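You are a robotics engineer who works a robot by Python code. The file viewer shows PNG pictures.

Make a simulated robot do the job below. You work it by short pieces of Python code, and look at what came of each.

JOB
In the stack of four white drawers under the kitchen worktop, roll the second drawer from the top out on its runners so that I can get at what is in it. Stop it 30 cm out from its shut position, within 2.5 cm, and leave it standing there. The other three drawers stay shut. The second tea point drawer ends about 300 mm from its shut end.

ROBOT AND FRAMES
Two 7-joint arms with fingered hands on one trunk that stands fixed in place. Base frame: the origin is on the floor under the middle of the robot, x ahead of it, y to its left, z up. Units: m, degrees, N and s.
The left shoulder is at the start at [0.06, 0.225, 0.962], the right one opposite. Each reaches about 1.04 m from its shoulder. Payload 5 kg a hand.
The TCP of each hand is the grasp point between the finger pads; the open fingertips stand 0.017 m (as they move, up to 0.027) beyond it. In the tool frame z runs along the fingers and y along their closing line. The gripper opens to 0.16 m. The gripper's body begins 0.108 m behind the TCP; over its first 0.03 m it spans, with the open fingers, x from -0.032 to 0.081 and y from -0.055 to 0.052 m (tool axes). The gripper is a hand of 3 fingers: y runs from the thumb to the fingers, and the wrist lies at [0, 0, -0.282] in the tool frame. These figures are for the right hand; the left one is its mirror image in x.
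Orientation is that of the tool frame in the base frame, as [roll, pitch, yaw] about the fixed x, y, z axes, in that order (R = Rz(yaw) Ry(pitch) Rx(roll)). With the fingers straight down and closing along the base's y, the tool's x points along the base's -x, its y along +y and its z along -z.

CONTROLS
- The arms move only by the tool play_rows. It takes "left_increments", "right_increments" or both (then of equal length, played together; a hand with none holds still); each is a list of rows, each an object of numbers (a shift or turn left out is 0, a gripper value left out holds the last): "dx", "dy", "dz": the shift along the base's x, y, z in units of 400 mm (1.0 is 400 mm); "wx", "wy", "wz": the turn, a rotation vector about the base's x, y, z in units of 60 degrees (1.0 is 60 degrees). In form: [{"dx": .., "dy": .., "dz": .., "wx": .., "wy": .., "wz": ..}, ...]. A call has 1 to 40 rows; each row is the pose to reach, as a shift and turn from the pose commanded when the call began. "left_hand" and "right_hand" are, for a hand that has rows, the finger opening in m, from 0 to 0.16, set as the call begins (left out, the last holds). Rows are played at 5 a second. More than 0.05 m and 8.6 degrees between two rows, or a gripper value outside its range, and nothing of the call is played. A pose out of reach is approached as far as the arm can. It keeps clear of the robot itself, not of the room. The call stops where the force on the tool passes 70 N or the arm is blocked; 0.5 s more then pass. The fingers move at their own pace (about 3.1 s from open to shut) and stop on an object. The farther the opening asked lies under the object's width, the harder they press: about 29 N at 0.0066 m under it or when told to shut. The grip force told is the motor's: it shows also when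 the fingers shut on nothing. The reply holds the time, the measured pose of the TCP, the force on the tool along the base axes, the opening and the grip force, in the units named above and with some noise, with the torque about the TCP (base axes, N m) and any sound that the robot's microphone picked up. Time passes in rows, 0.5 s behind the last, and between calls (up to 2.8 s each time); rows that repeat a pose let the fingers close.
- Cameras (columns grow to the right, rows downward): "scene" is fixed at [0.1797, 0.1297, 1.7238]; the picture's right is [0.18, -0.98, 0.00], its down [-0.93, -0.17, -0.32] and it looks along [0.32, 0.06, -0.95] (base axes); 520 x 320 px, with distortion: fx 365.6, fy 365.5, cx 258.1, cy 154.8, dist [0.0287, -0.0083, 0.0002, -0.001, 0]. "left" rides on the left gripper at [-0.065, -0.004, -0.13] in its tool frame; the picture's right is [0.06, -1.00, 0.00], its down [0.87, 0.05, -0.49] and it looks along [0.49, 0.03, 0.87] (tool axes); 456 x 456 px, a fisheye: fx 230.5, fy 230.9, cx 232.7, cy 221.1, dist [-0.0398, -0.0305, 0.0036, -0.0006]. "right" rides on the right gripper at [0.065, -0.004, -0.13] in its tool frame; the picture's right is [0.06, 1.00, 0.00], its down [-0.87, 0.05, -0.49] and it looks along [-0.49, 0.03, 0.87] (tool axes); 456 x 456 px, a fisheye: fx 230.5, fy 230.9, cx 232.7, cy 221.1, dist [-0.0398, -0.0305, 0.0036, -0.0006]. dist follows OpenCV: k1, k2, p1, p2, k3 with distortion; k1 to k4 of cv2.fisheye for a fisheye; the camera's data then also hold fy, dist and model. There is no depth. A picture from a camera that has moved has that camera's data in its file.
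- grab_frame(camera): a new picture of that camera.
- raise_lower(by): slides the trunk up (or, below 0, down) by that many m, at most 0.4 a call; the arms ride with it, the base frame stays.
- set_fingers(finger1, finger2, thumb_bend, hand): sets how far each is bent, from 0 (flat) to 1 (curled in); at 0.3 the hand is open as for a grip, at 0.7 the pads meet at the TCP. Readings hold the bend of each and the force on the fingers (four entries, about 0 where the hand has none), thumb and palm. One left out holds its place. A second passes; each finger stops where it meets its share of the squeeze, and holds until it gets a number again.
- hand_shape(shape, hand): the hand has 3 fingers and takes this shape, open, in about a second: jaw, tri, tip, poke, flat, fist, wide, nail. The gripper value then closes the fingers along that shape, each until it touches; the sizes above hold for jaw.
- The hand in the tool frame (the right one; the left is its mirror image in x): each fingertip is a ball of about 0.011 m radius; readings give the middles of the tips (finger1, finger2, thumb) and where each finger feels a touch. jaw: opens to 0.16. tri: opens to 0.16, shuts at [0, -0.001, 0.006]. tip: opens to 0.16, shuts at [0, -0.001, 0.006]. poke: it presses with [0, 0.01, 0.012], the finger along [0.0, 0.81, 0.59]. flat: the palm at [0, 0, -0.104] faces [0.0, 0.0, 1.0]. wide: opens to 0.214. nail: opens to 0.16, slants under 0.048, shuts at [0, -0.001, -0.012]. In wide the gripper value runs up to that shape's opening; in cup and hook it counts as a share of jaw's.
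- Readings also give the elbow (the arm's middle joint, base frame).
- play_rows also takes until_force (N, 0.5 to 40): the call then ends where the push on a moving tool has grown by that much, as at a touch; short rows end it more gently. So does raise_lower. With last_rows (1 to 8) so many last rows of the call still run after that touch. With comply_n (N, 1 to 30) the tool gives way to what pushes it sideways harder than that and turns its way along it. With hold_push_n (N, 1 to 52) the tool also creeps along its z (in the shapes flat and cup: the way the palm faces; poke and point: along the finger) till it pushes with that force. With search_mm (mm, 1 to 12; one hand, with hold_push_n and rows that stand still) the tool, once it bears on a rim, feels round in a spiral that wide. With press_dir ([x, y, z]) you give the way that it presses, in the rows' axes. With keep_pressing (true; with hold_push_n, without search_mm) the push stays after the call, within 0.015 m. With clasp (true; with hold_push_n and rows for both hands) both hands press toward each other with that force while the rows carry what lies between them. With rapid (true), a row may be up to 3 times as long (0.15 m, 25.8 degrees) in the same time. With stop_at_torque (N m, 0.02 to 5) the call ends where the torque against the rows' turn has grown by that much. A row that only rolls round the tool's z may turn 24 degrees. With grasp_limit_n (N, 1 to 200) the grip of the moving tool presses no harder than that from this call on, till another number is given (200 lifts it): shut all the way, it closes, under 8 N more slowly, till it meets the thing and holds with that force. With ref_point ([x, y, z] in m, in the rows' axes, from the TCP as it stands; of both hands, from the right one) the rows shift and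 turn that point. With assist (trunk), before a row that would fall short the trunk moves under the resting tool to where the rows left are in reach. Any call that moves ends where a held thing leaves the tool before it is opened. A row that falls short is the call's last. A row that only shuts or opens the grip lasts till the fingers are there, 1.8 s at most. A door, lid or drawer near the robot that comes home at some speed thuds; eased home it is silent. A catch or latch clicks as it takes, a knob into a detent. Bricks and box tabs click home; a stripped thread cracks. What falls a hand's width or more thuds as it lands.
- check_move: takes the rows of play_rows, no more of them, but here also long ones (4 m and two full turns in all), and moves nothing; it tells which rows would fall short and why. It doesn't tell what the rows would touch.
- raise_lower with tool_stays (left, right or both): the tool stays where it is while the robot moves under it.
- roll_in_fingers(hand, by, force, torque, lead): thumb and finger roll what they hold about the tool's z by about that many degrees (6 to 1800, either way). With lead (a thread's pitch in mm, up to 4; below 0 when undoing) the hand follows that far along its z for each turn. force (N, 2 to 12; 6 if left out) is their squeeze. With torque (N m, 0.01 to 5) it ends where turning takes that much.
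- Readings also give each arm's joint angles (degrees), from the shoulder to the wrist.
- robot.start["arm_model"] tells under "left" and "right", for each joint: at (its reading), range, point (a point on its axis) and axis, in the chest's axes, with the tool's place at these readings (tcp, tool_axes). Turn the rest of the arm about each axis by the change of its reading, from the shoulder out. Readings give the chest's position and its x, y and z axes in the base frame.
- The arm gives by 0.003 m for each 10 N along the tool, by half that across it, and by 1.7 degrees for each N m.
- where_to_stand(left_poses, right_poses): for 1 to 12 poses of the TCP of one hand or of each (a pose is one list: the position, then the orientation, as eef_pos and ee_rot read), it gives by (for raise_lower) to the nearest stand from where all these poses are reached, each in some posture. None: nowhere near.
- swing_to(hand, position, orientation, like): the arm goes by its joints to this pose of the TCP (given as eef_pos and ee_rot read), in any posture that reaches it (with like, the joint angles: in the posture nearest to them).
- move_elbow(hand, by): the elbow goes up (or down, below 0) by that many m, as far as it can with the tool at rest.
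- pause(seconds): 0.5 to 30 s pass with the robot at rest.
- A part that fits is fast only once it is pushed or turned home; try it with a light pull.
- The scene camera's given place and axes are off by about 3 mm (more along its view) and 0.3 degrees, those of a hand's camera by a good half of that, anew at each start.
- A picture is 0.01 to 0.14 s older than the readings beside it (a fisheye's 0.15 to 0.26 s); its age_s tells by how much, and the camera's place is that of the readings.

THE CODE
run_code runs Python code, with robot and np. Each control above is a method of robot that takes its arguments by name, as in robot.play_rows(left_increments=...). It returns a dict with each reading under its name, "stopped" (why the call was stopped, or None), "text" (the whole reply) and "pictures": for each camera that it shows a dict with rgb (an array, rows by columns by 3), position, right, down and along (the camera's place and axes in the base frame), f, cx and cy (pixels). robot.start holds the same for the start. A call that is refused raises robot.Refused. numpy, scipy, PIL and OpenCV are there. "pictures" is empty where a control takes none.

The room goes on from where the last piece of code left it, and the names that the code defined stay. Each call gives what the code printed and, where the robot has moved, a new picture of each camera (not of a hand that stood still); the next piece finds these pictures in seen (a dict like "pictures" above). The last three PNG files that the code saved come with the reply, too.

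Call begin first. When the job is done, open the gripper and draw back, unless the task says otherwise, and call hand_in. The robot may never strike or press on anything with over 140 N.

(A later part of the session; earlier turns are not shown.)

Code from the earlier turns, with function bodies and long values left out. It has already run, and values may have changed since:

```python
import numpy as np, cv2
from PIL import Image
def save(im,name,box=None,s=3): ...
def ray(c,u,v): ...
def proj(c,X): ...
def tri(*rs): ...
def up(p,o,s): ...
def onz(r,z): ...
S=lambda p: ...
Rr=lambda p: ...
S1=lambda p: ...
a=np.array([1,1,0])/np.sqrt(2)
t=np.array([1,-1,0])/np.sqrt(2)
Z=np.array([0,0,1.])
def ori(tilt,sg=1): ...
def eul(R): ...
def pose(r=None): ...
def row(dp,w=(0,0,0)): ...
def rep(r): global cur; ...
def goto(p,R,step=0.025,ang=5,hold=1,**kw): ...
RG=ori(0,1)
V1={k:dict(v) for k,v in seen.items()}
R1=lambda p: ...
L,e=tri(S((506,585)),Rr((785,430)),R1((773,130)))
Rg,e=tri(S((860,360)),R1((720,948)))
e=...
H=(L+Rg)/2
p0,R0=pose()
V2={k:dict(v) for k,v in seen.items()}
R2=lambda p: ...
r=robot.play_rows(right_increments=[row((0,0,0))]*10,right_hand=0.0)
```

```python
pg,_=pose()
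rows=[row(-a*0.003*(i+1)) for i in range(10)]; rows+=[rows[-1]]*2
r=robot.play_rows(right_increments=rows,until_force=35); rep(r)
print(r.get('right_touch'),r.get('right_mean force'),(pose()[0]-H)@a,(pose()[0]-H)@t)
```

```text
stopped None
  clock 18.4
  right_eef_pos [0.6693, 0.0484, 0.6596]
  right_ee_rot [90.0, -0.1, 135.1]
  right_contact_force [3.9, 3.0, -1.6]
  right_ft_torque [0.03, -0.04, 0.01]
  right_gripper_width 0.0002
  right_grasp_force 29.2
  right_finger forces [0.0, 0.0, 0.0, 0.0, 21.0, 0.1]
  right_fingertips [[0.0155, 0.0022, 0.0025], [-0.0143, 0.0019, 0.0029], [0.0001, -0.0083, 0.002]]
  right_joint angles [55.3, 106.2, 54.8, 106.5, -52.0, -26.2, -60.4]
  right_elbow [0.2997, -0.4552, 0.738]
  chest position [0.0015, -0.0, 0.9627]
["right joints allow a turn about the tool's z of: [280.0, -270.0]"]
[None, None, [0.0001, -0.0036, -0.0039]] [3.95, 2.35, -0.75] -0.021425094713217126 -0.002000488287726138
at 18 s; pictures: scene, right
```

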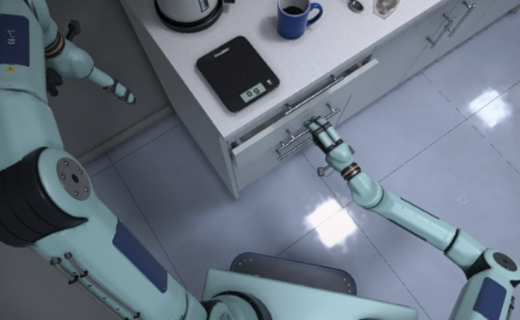

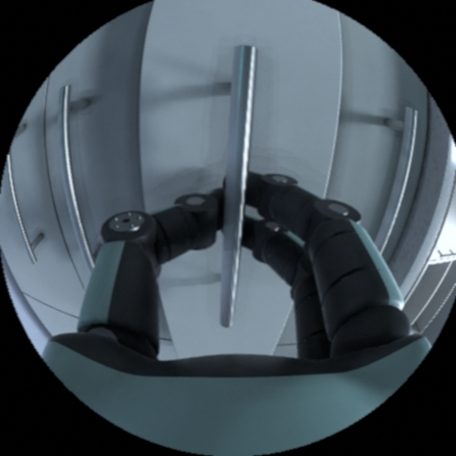

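```python
def pull(d,n,**kw):
    s=(1-np.cos(np.pi*np.arange(1,n+1)/n))/2
    rows=[row(-a*d*x) for x in s]; rows+=[rows[-1]]*2
    r=robot.play_rows(right_increments=rows,**kw); rep(r)
    print(r.get('right_touch'),r.get('right_mean force'),(pose()[0]-H)@a,(pose()[0]-H)@t)
    return r
r=pull(0.13,26,until_force=20)
```

```text
stopped None
  clock 25.4
  right_eef_pos [0.5771, -0.0443, 0.6584]
  right_ee_rot [89.9, -0.1, 135.1]
  right_contact_force [3.6, 2.6, -0.7]
  right_ft_torque [0.05, -0.03, 0.02]
  right_gripper_width 0.0002
  right_grasp_force 29.1
  right_finger forces [0.0, 0.0, 0.0, 0.0, 0.0, 0.0]
  right_fingertips [[0.0149, 0.0006, 0.0038], [-0.0153, 0.0006, 0.0046], [-0.0001, -0.0081, 0.0021]]
  right_joint angles [74.6, 101.0, 49.6, 121.4, -64.8, -22.1, -56.6]
  right_elbow [0.1925, -0.5339, 0.7417]
  chest position [0.0011, 0.0008, 0.9611]
["right joints allow a turn about the tool's z of: [360.0, -250.0]"]
None [3.46, 2.55, 0.52] -0.15216913855460978 -0.0016469348971329017
at 25 s; pictures: scene, right
```

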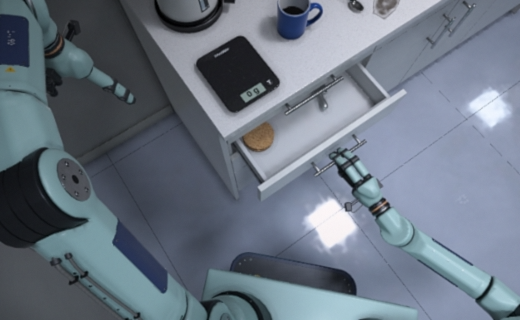

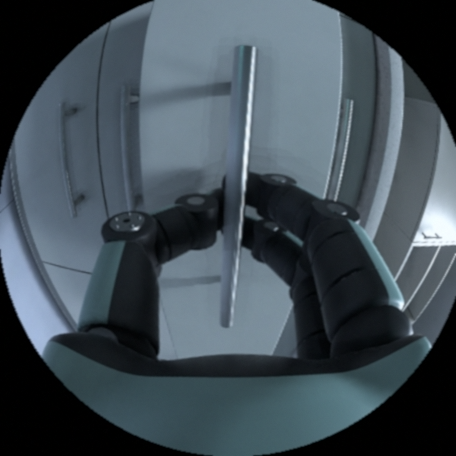

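```python
V4={k:dict(v) for k,v in seen.items()}
save(V4['scene']['rgb'],'s2.png',(250,70,430,230),7)
for d in (0.15,0.163,0.175):
    print(d,[(proj(V4['scene'],X-a*d)-[250,70]+.5)*7-.5 for X in (L,Rg)])
r=robot.check_move(right_increments=[row(-a*d) for d in (0.05,0.1,0.137,0.17,0.2,0.23)]); print('   ',r['text'])
```

```text
0.15 [array([428.9673, 714.7063]), array([790.7324, 469.2896])]
0.163 [array([447.37  , 738.6341]), array([809.6822, 491.7107])]
0.175 [array([464.4637, 760.8586]), array([827.2829, 512.5303])]
    every row is in reach
right fingertips at the last pose, as now bent (base frame): [[0.406, -0.195, 0.663], [0.428, -0.216, 0.663], [0.416, -0.206, 0.654]]
at 25 s; pictures: scene, s2.png
```

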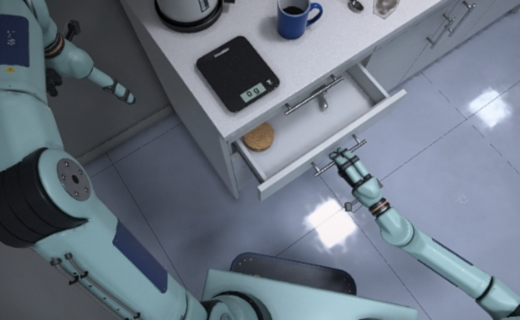

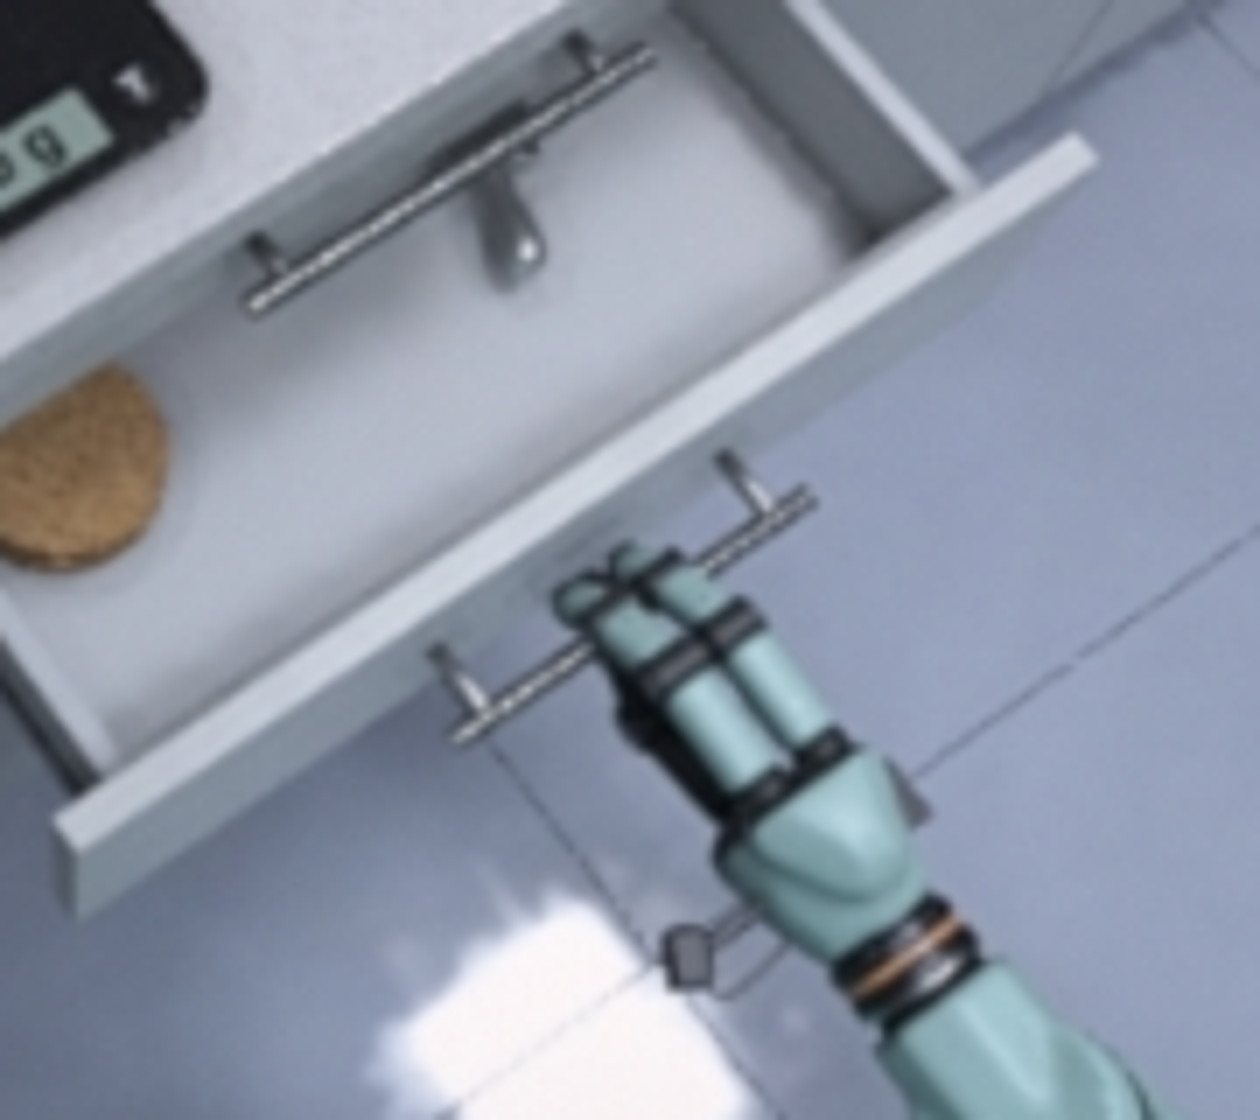

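```python
r=pull(0.136,28,until_force=12)
V5=robot.grab_frame(camera='scene')['pictures']
save(V5['scene']['rgb'],'s2.png',(270,90,450,250),7)
for d in (0.275,0.3,0.325):
    print(d,[(proj(V5['scene'],X-a*d)-[270,90]+.5)*7-.5 for X in (L,Rg)])
```

```text
stopped None
  clock 32.6
  right_eef_pos [0.4821, -0.1395, 0.6595]
  right_ee_rot [89.9, -0.2, 135.1]
  right_contact_force [2.1, 3.7, 0.1]
  right_ft_torque [0.07, -0.06, -0.01]
  right_gripper_width 0.0002
  right_grasp_force 29.1
  right_finger forces [0.0, 0.0, 0.1, 0.1, 0.0, 0.1]
  right_fingertips [[0.0149, 0.0018, 0.0023], [-0.0146, 0.0003, 0.0031], [-0.0001, -0.0081, 0.0021]]
  right_joint angles [90.7, 89.0, 42.3, 130.0, -100.1, -25.6, -22.8]
  right_elbow [0.0824, -0.5948, 0.8031]
  chest position [0.0009, 0.0008, 0.9611]
["right joints allow a turn about the tool's z of: [190.0, -200.0]"]
None [2.2, 4.35, -0.1] -0.28666084833629113 -0.0015055135408955774
0.275 [array([471.0709, 811.4122]), array([838.1802, 550.8223])]
0.3 [array([508.9387, 860.6152]), array([877.1367, 596.7951])]
0.325 [array([547.3185, 910.4772]), array([916.6103, 643.3564])]
at 33 s; pictures: scene, right, s2.png
```

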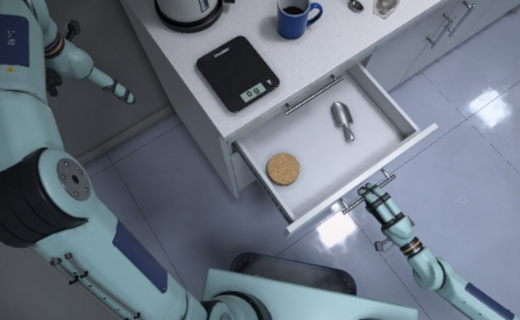

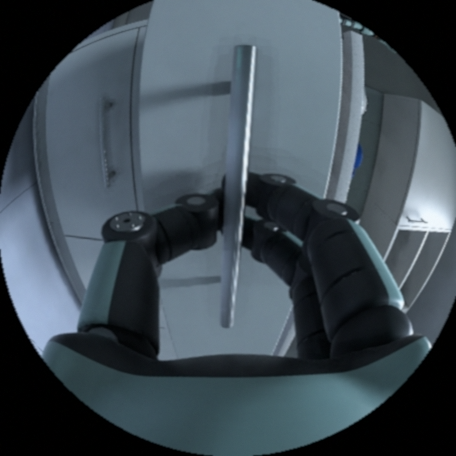

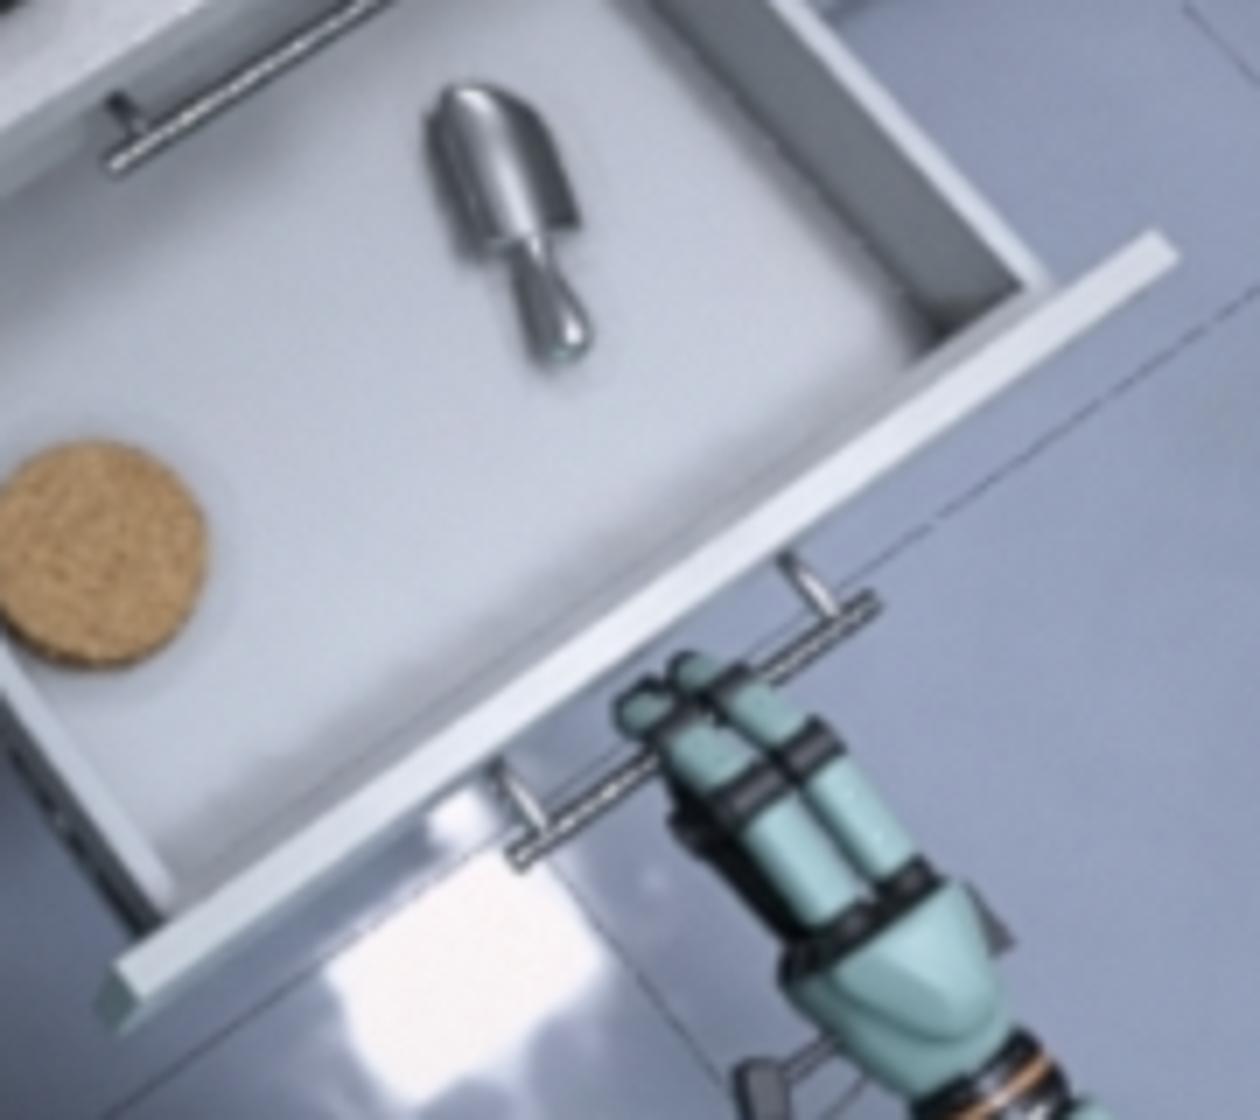

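```python
r=robot.play_rows(right_increments=[row((0,0,0))]*8,right_hand=0.07); rep(r)
r=robot.check_move(right_increments=[row(-a*d) for d in (0.03,0.06,0.08,0.1)]+[row(-a*0.1+t*0.05+Z*0.0),row(-a*0.1+t*0.1+Z*0.05)]); print('   ',r['text'])
```

```text
stopped None
  clock 36.6
  right_eef_pos [0.4816, -0.1397, 0.6596]
  right_ee_rot [89.9, 0.0, 135.1]
  right_contact_force [0.3, 0.4, 0.1]
  right_ft_torque [-0.01, 0.01, 0.0]
  right_gripper_width 0.0703
  right_grasp_force 0.1
  right_finger forces [0.0, 0.1, 0.0, 0.0, 0.1, 0.0]
  right_fingertips [[0.0157, 0.0449, 0.0056], [-0.015, 0.0456, 0.0057], [-0.0008, -0.0462, 0.0045]]
  right_joint angles [90.6, 89.2, 42.2, 129.8, -100.1, -25.6, -23.0]
  right_elbow [0.0814, -0.5957, 0.8016]
  chest position [0.0007, 0.0007, 0.9611]
["right joints allow a turn about the tool's z of: [190.0, -200.0]"]
    every row is in reach
right fingertips at the last pose, as now bent (base frame): [[0.474, -0.268, 0.757], [0.495, -0.289, 0.758], [0.484, -0.28, 0.665]]
at 37 s; pictures: scene, right
```

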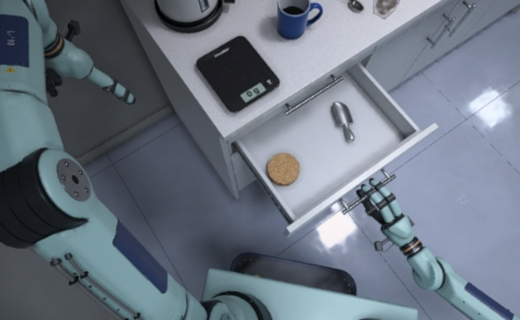

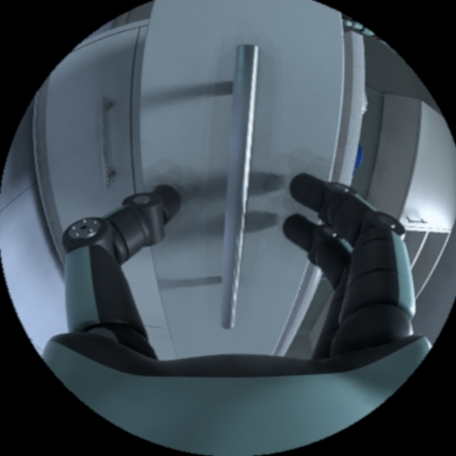

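```python
r=pull(0.10,14,until_force=8)
if not r['stopped']:
    p,R=pose()
    r=goto(p+t*0.08-a*0.02,RG,step=0.012,hold=2,until_force=8)
```

```text
stopped None
  clock 41.6
  right_eef_pos [0.4098, -0.2129, 0.662]
  right_ee_rot [89.9, -0.2, 134.9]
  right_contact_force [-0.7, 0.4, 0.0]
  right_ft_torque [-0.01, 0.02, -0.01]
  right_gripper_width 0.0703
  right_grasp_force 0.0
  right_finger forces [0.0, 0.0, 0.0, 0.1, 0.0, 0.0]
  right_fingertips [[0.0157, 0.0449, 0.0056], [-0.015, 0.0456, 0.0057], [-0.0008, -0.0462, 0.0045]]
  right_joint angles [96.3, 75.7, 33.2, 131.3, -112.2, -42.4, -3.5]
  right_elbow [0.0349, -0.621, 0.8904]
  chest position [-0.0005, 0.0006, 0.9643]
["right joints allow a turn about the tool's z of: [180.0, -200.0]"]
None [0.11, 0.35, 0.3] -0.38968630635517104 -0.0007276960815903452
stopped None
  clock 45.5
  right_eef_pos [0.4515, -0.2822, 0.6628]
  right_ee_rot [90.3, 0.3, 135.1]
  right_contact_force [0.1, 0.3, -0.4]
  right_ft_torque [0.02, -0.03, 0.01]
  right_gripper_width 0.0703
  right_grasp_force 0.1
  right_finger forces [0.1, 0.0, 0.0, 0.0, 0.1, 0.0]
  right_fingertips [[0.0157, 0.0449, 0.0056], [-0.015, 0.0456, 0.0057], [-0.0008, -0.0462, 0.0045]]
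  right_joint angles [92.5, 70.0, 35.2, 121.7, -113.8, -51.6, 13.1]
  right_elbow [0.0668, -0.6279, 0.9302]
  chest position [0.0014, 0.0009, 0.9625]
["right joints allow a turn about the tool's z of: [160.0, -220.0]"]
at 45 s; pictures: scene, right
```

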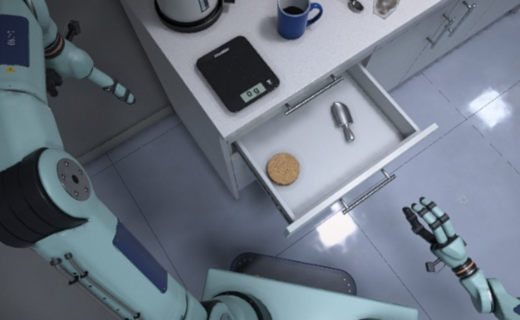

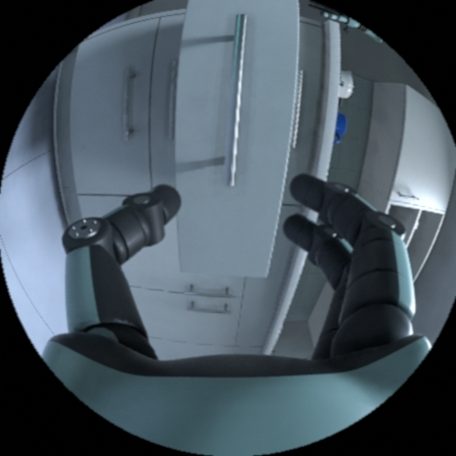

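```python
r=robot.play_rows(right_increments=[row((0,0,0))]*8,right_hand=0.16)
r=robot.pause(seconds=6); rep(r)
F={k:robot.grab_frame(camera=k)['pictures'][k] for k in ('scene','right')}
def overlay(c,box,s,pts,name):
    im=np.array(Image.fromarray(c['rgb']).crop(box).resize(((box[2]-box[0])*s,(box[3]-box[1])*s),Image.BICUBIC))
    for X,col in pts:
        u=(proj(c,X)-box[:2]+.5)*s-.5; cv2.circle(im,tuple(int(round(x)) for x in u),5,col,1)
    Image.fromarray(im).save(name)
pts=[(X-a*d,col) for X in (L,Rg) for d,col in ((0.275,(255,0,0)),(0.3,(0,255,0)),(0.325,(255,0,0)))]
oth=[(np.r_[X[:2],z],(255,255,0)) for X in (L,Rg) for z in (0.8085,0.517,0.393)]
overlay(F['scene'],(210,50,450,250),5,pts+oth[0:1]+oth[3:4],'f1.png')
overlay(F['right'],(90,0,350,280),5,pts+oth,'f2.png')
```

```text
stopped None
  clock 54.9
  right_eef_pos [0.4514, -0.2824, 0.6629]
  right_ee_rot [90.3, 0.3, 135.1]
  right_contact_force [-0.2, -0.8, -0.7]
  right_ft_torque [-0.03, 0.01, 0.03]
  right_gripper_width 0.1601
  right_grasp_force 0.0
  right_finger forces [0.0, 0.0, 0.0, 0.0, 0.0, 0.0]
  right_fingertips [[0.0151, 0.0896, 0.0064], [-0.0143, 0.0913, 0.0054], [0.0003, -0.0919, 0.004]]
  right_joint angles [92.5, 70.0, 35.2, 121.7, -113.7, -51.6, 13.0]
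  right_elbow [0.0668, -0.6279, 0.9302]
  chest position [0.0013, 0.0009, 0.9625]
[]
at 55 s; pictures: scene, right, f1.png, f2.png
```

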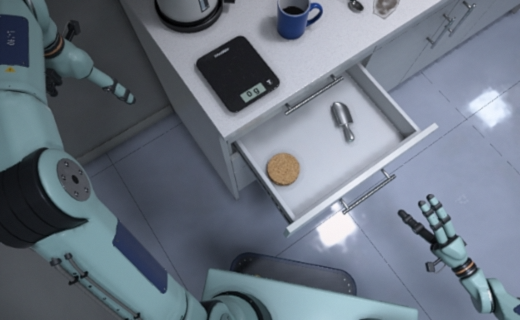

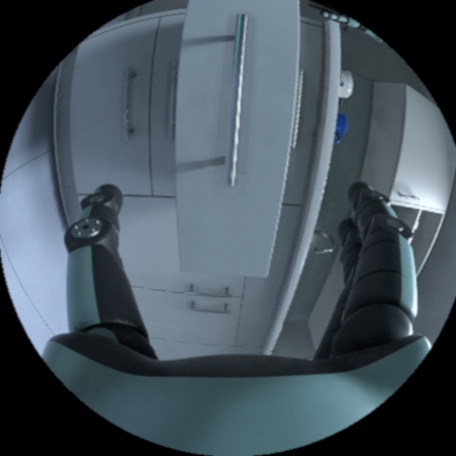

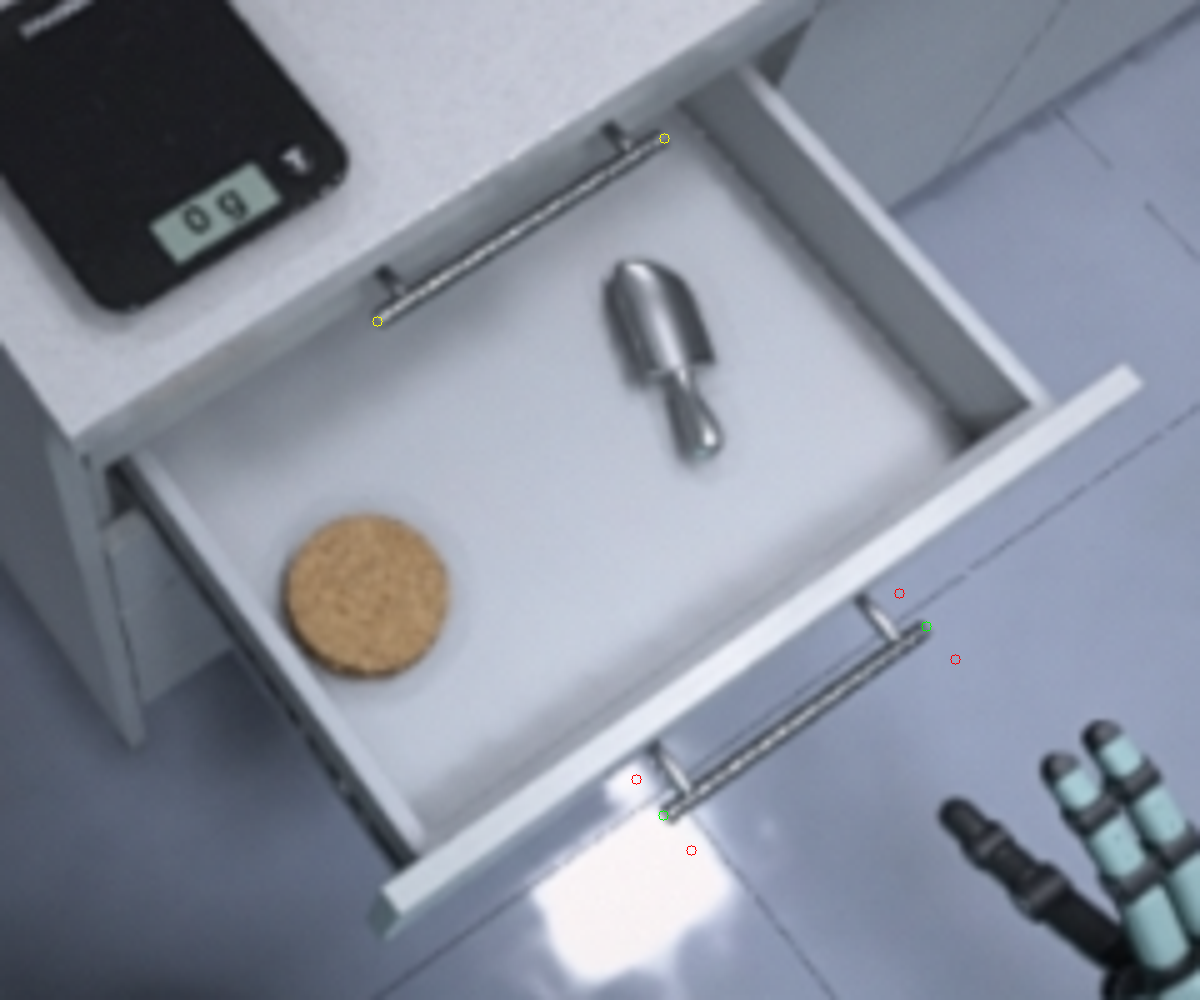

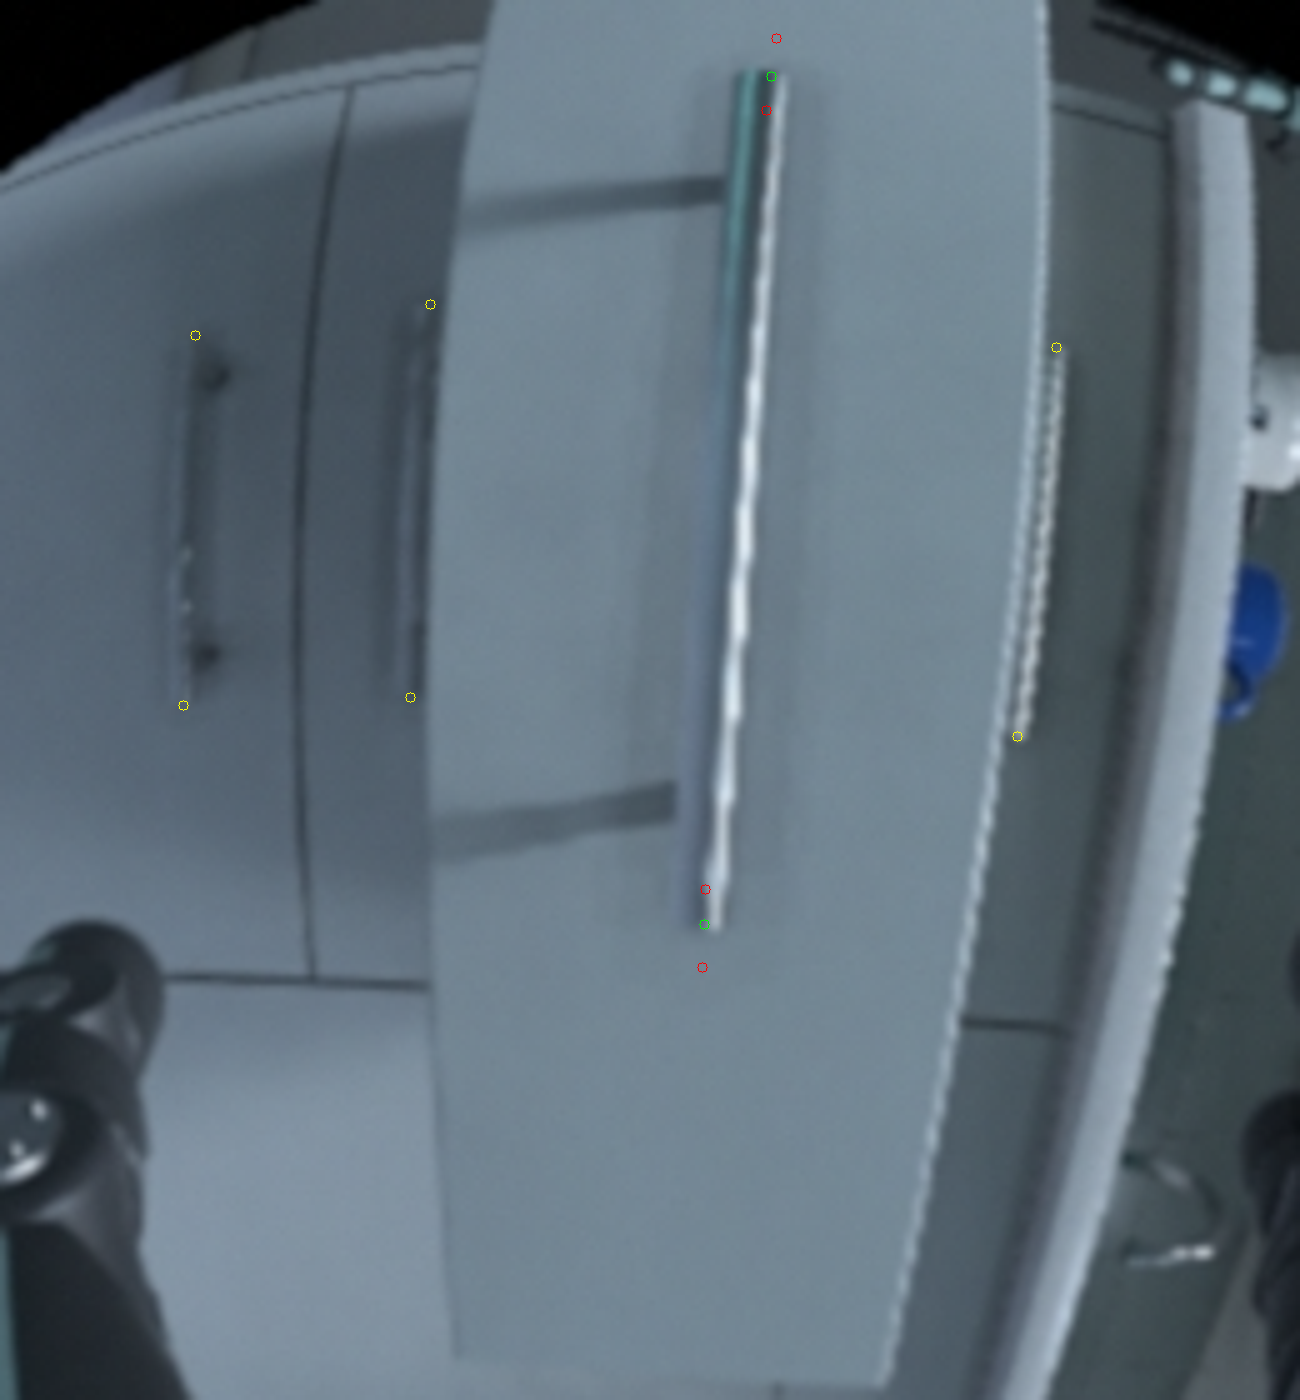

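Request:
hand_in()

```text
Handed in.
```

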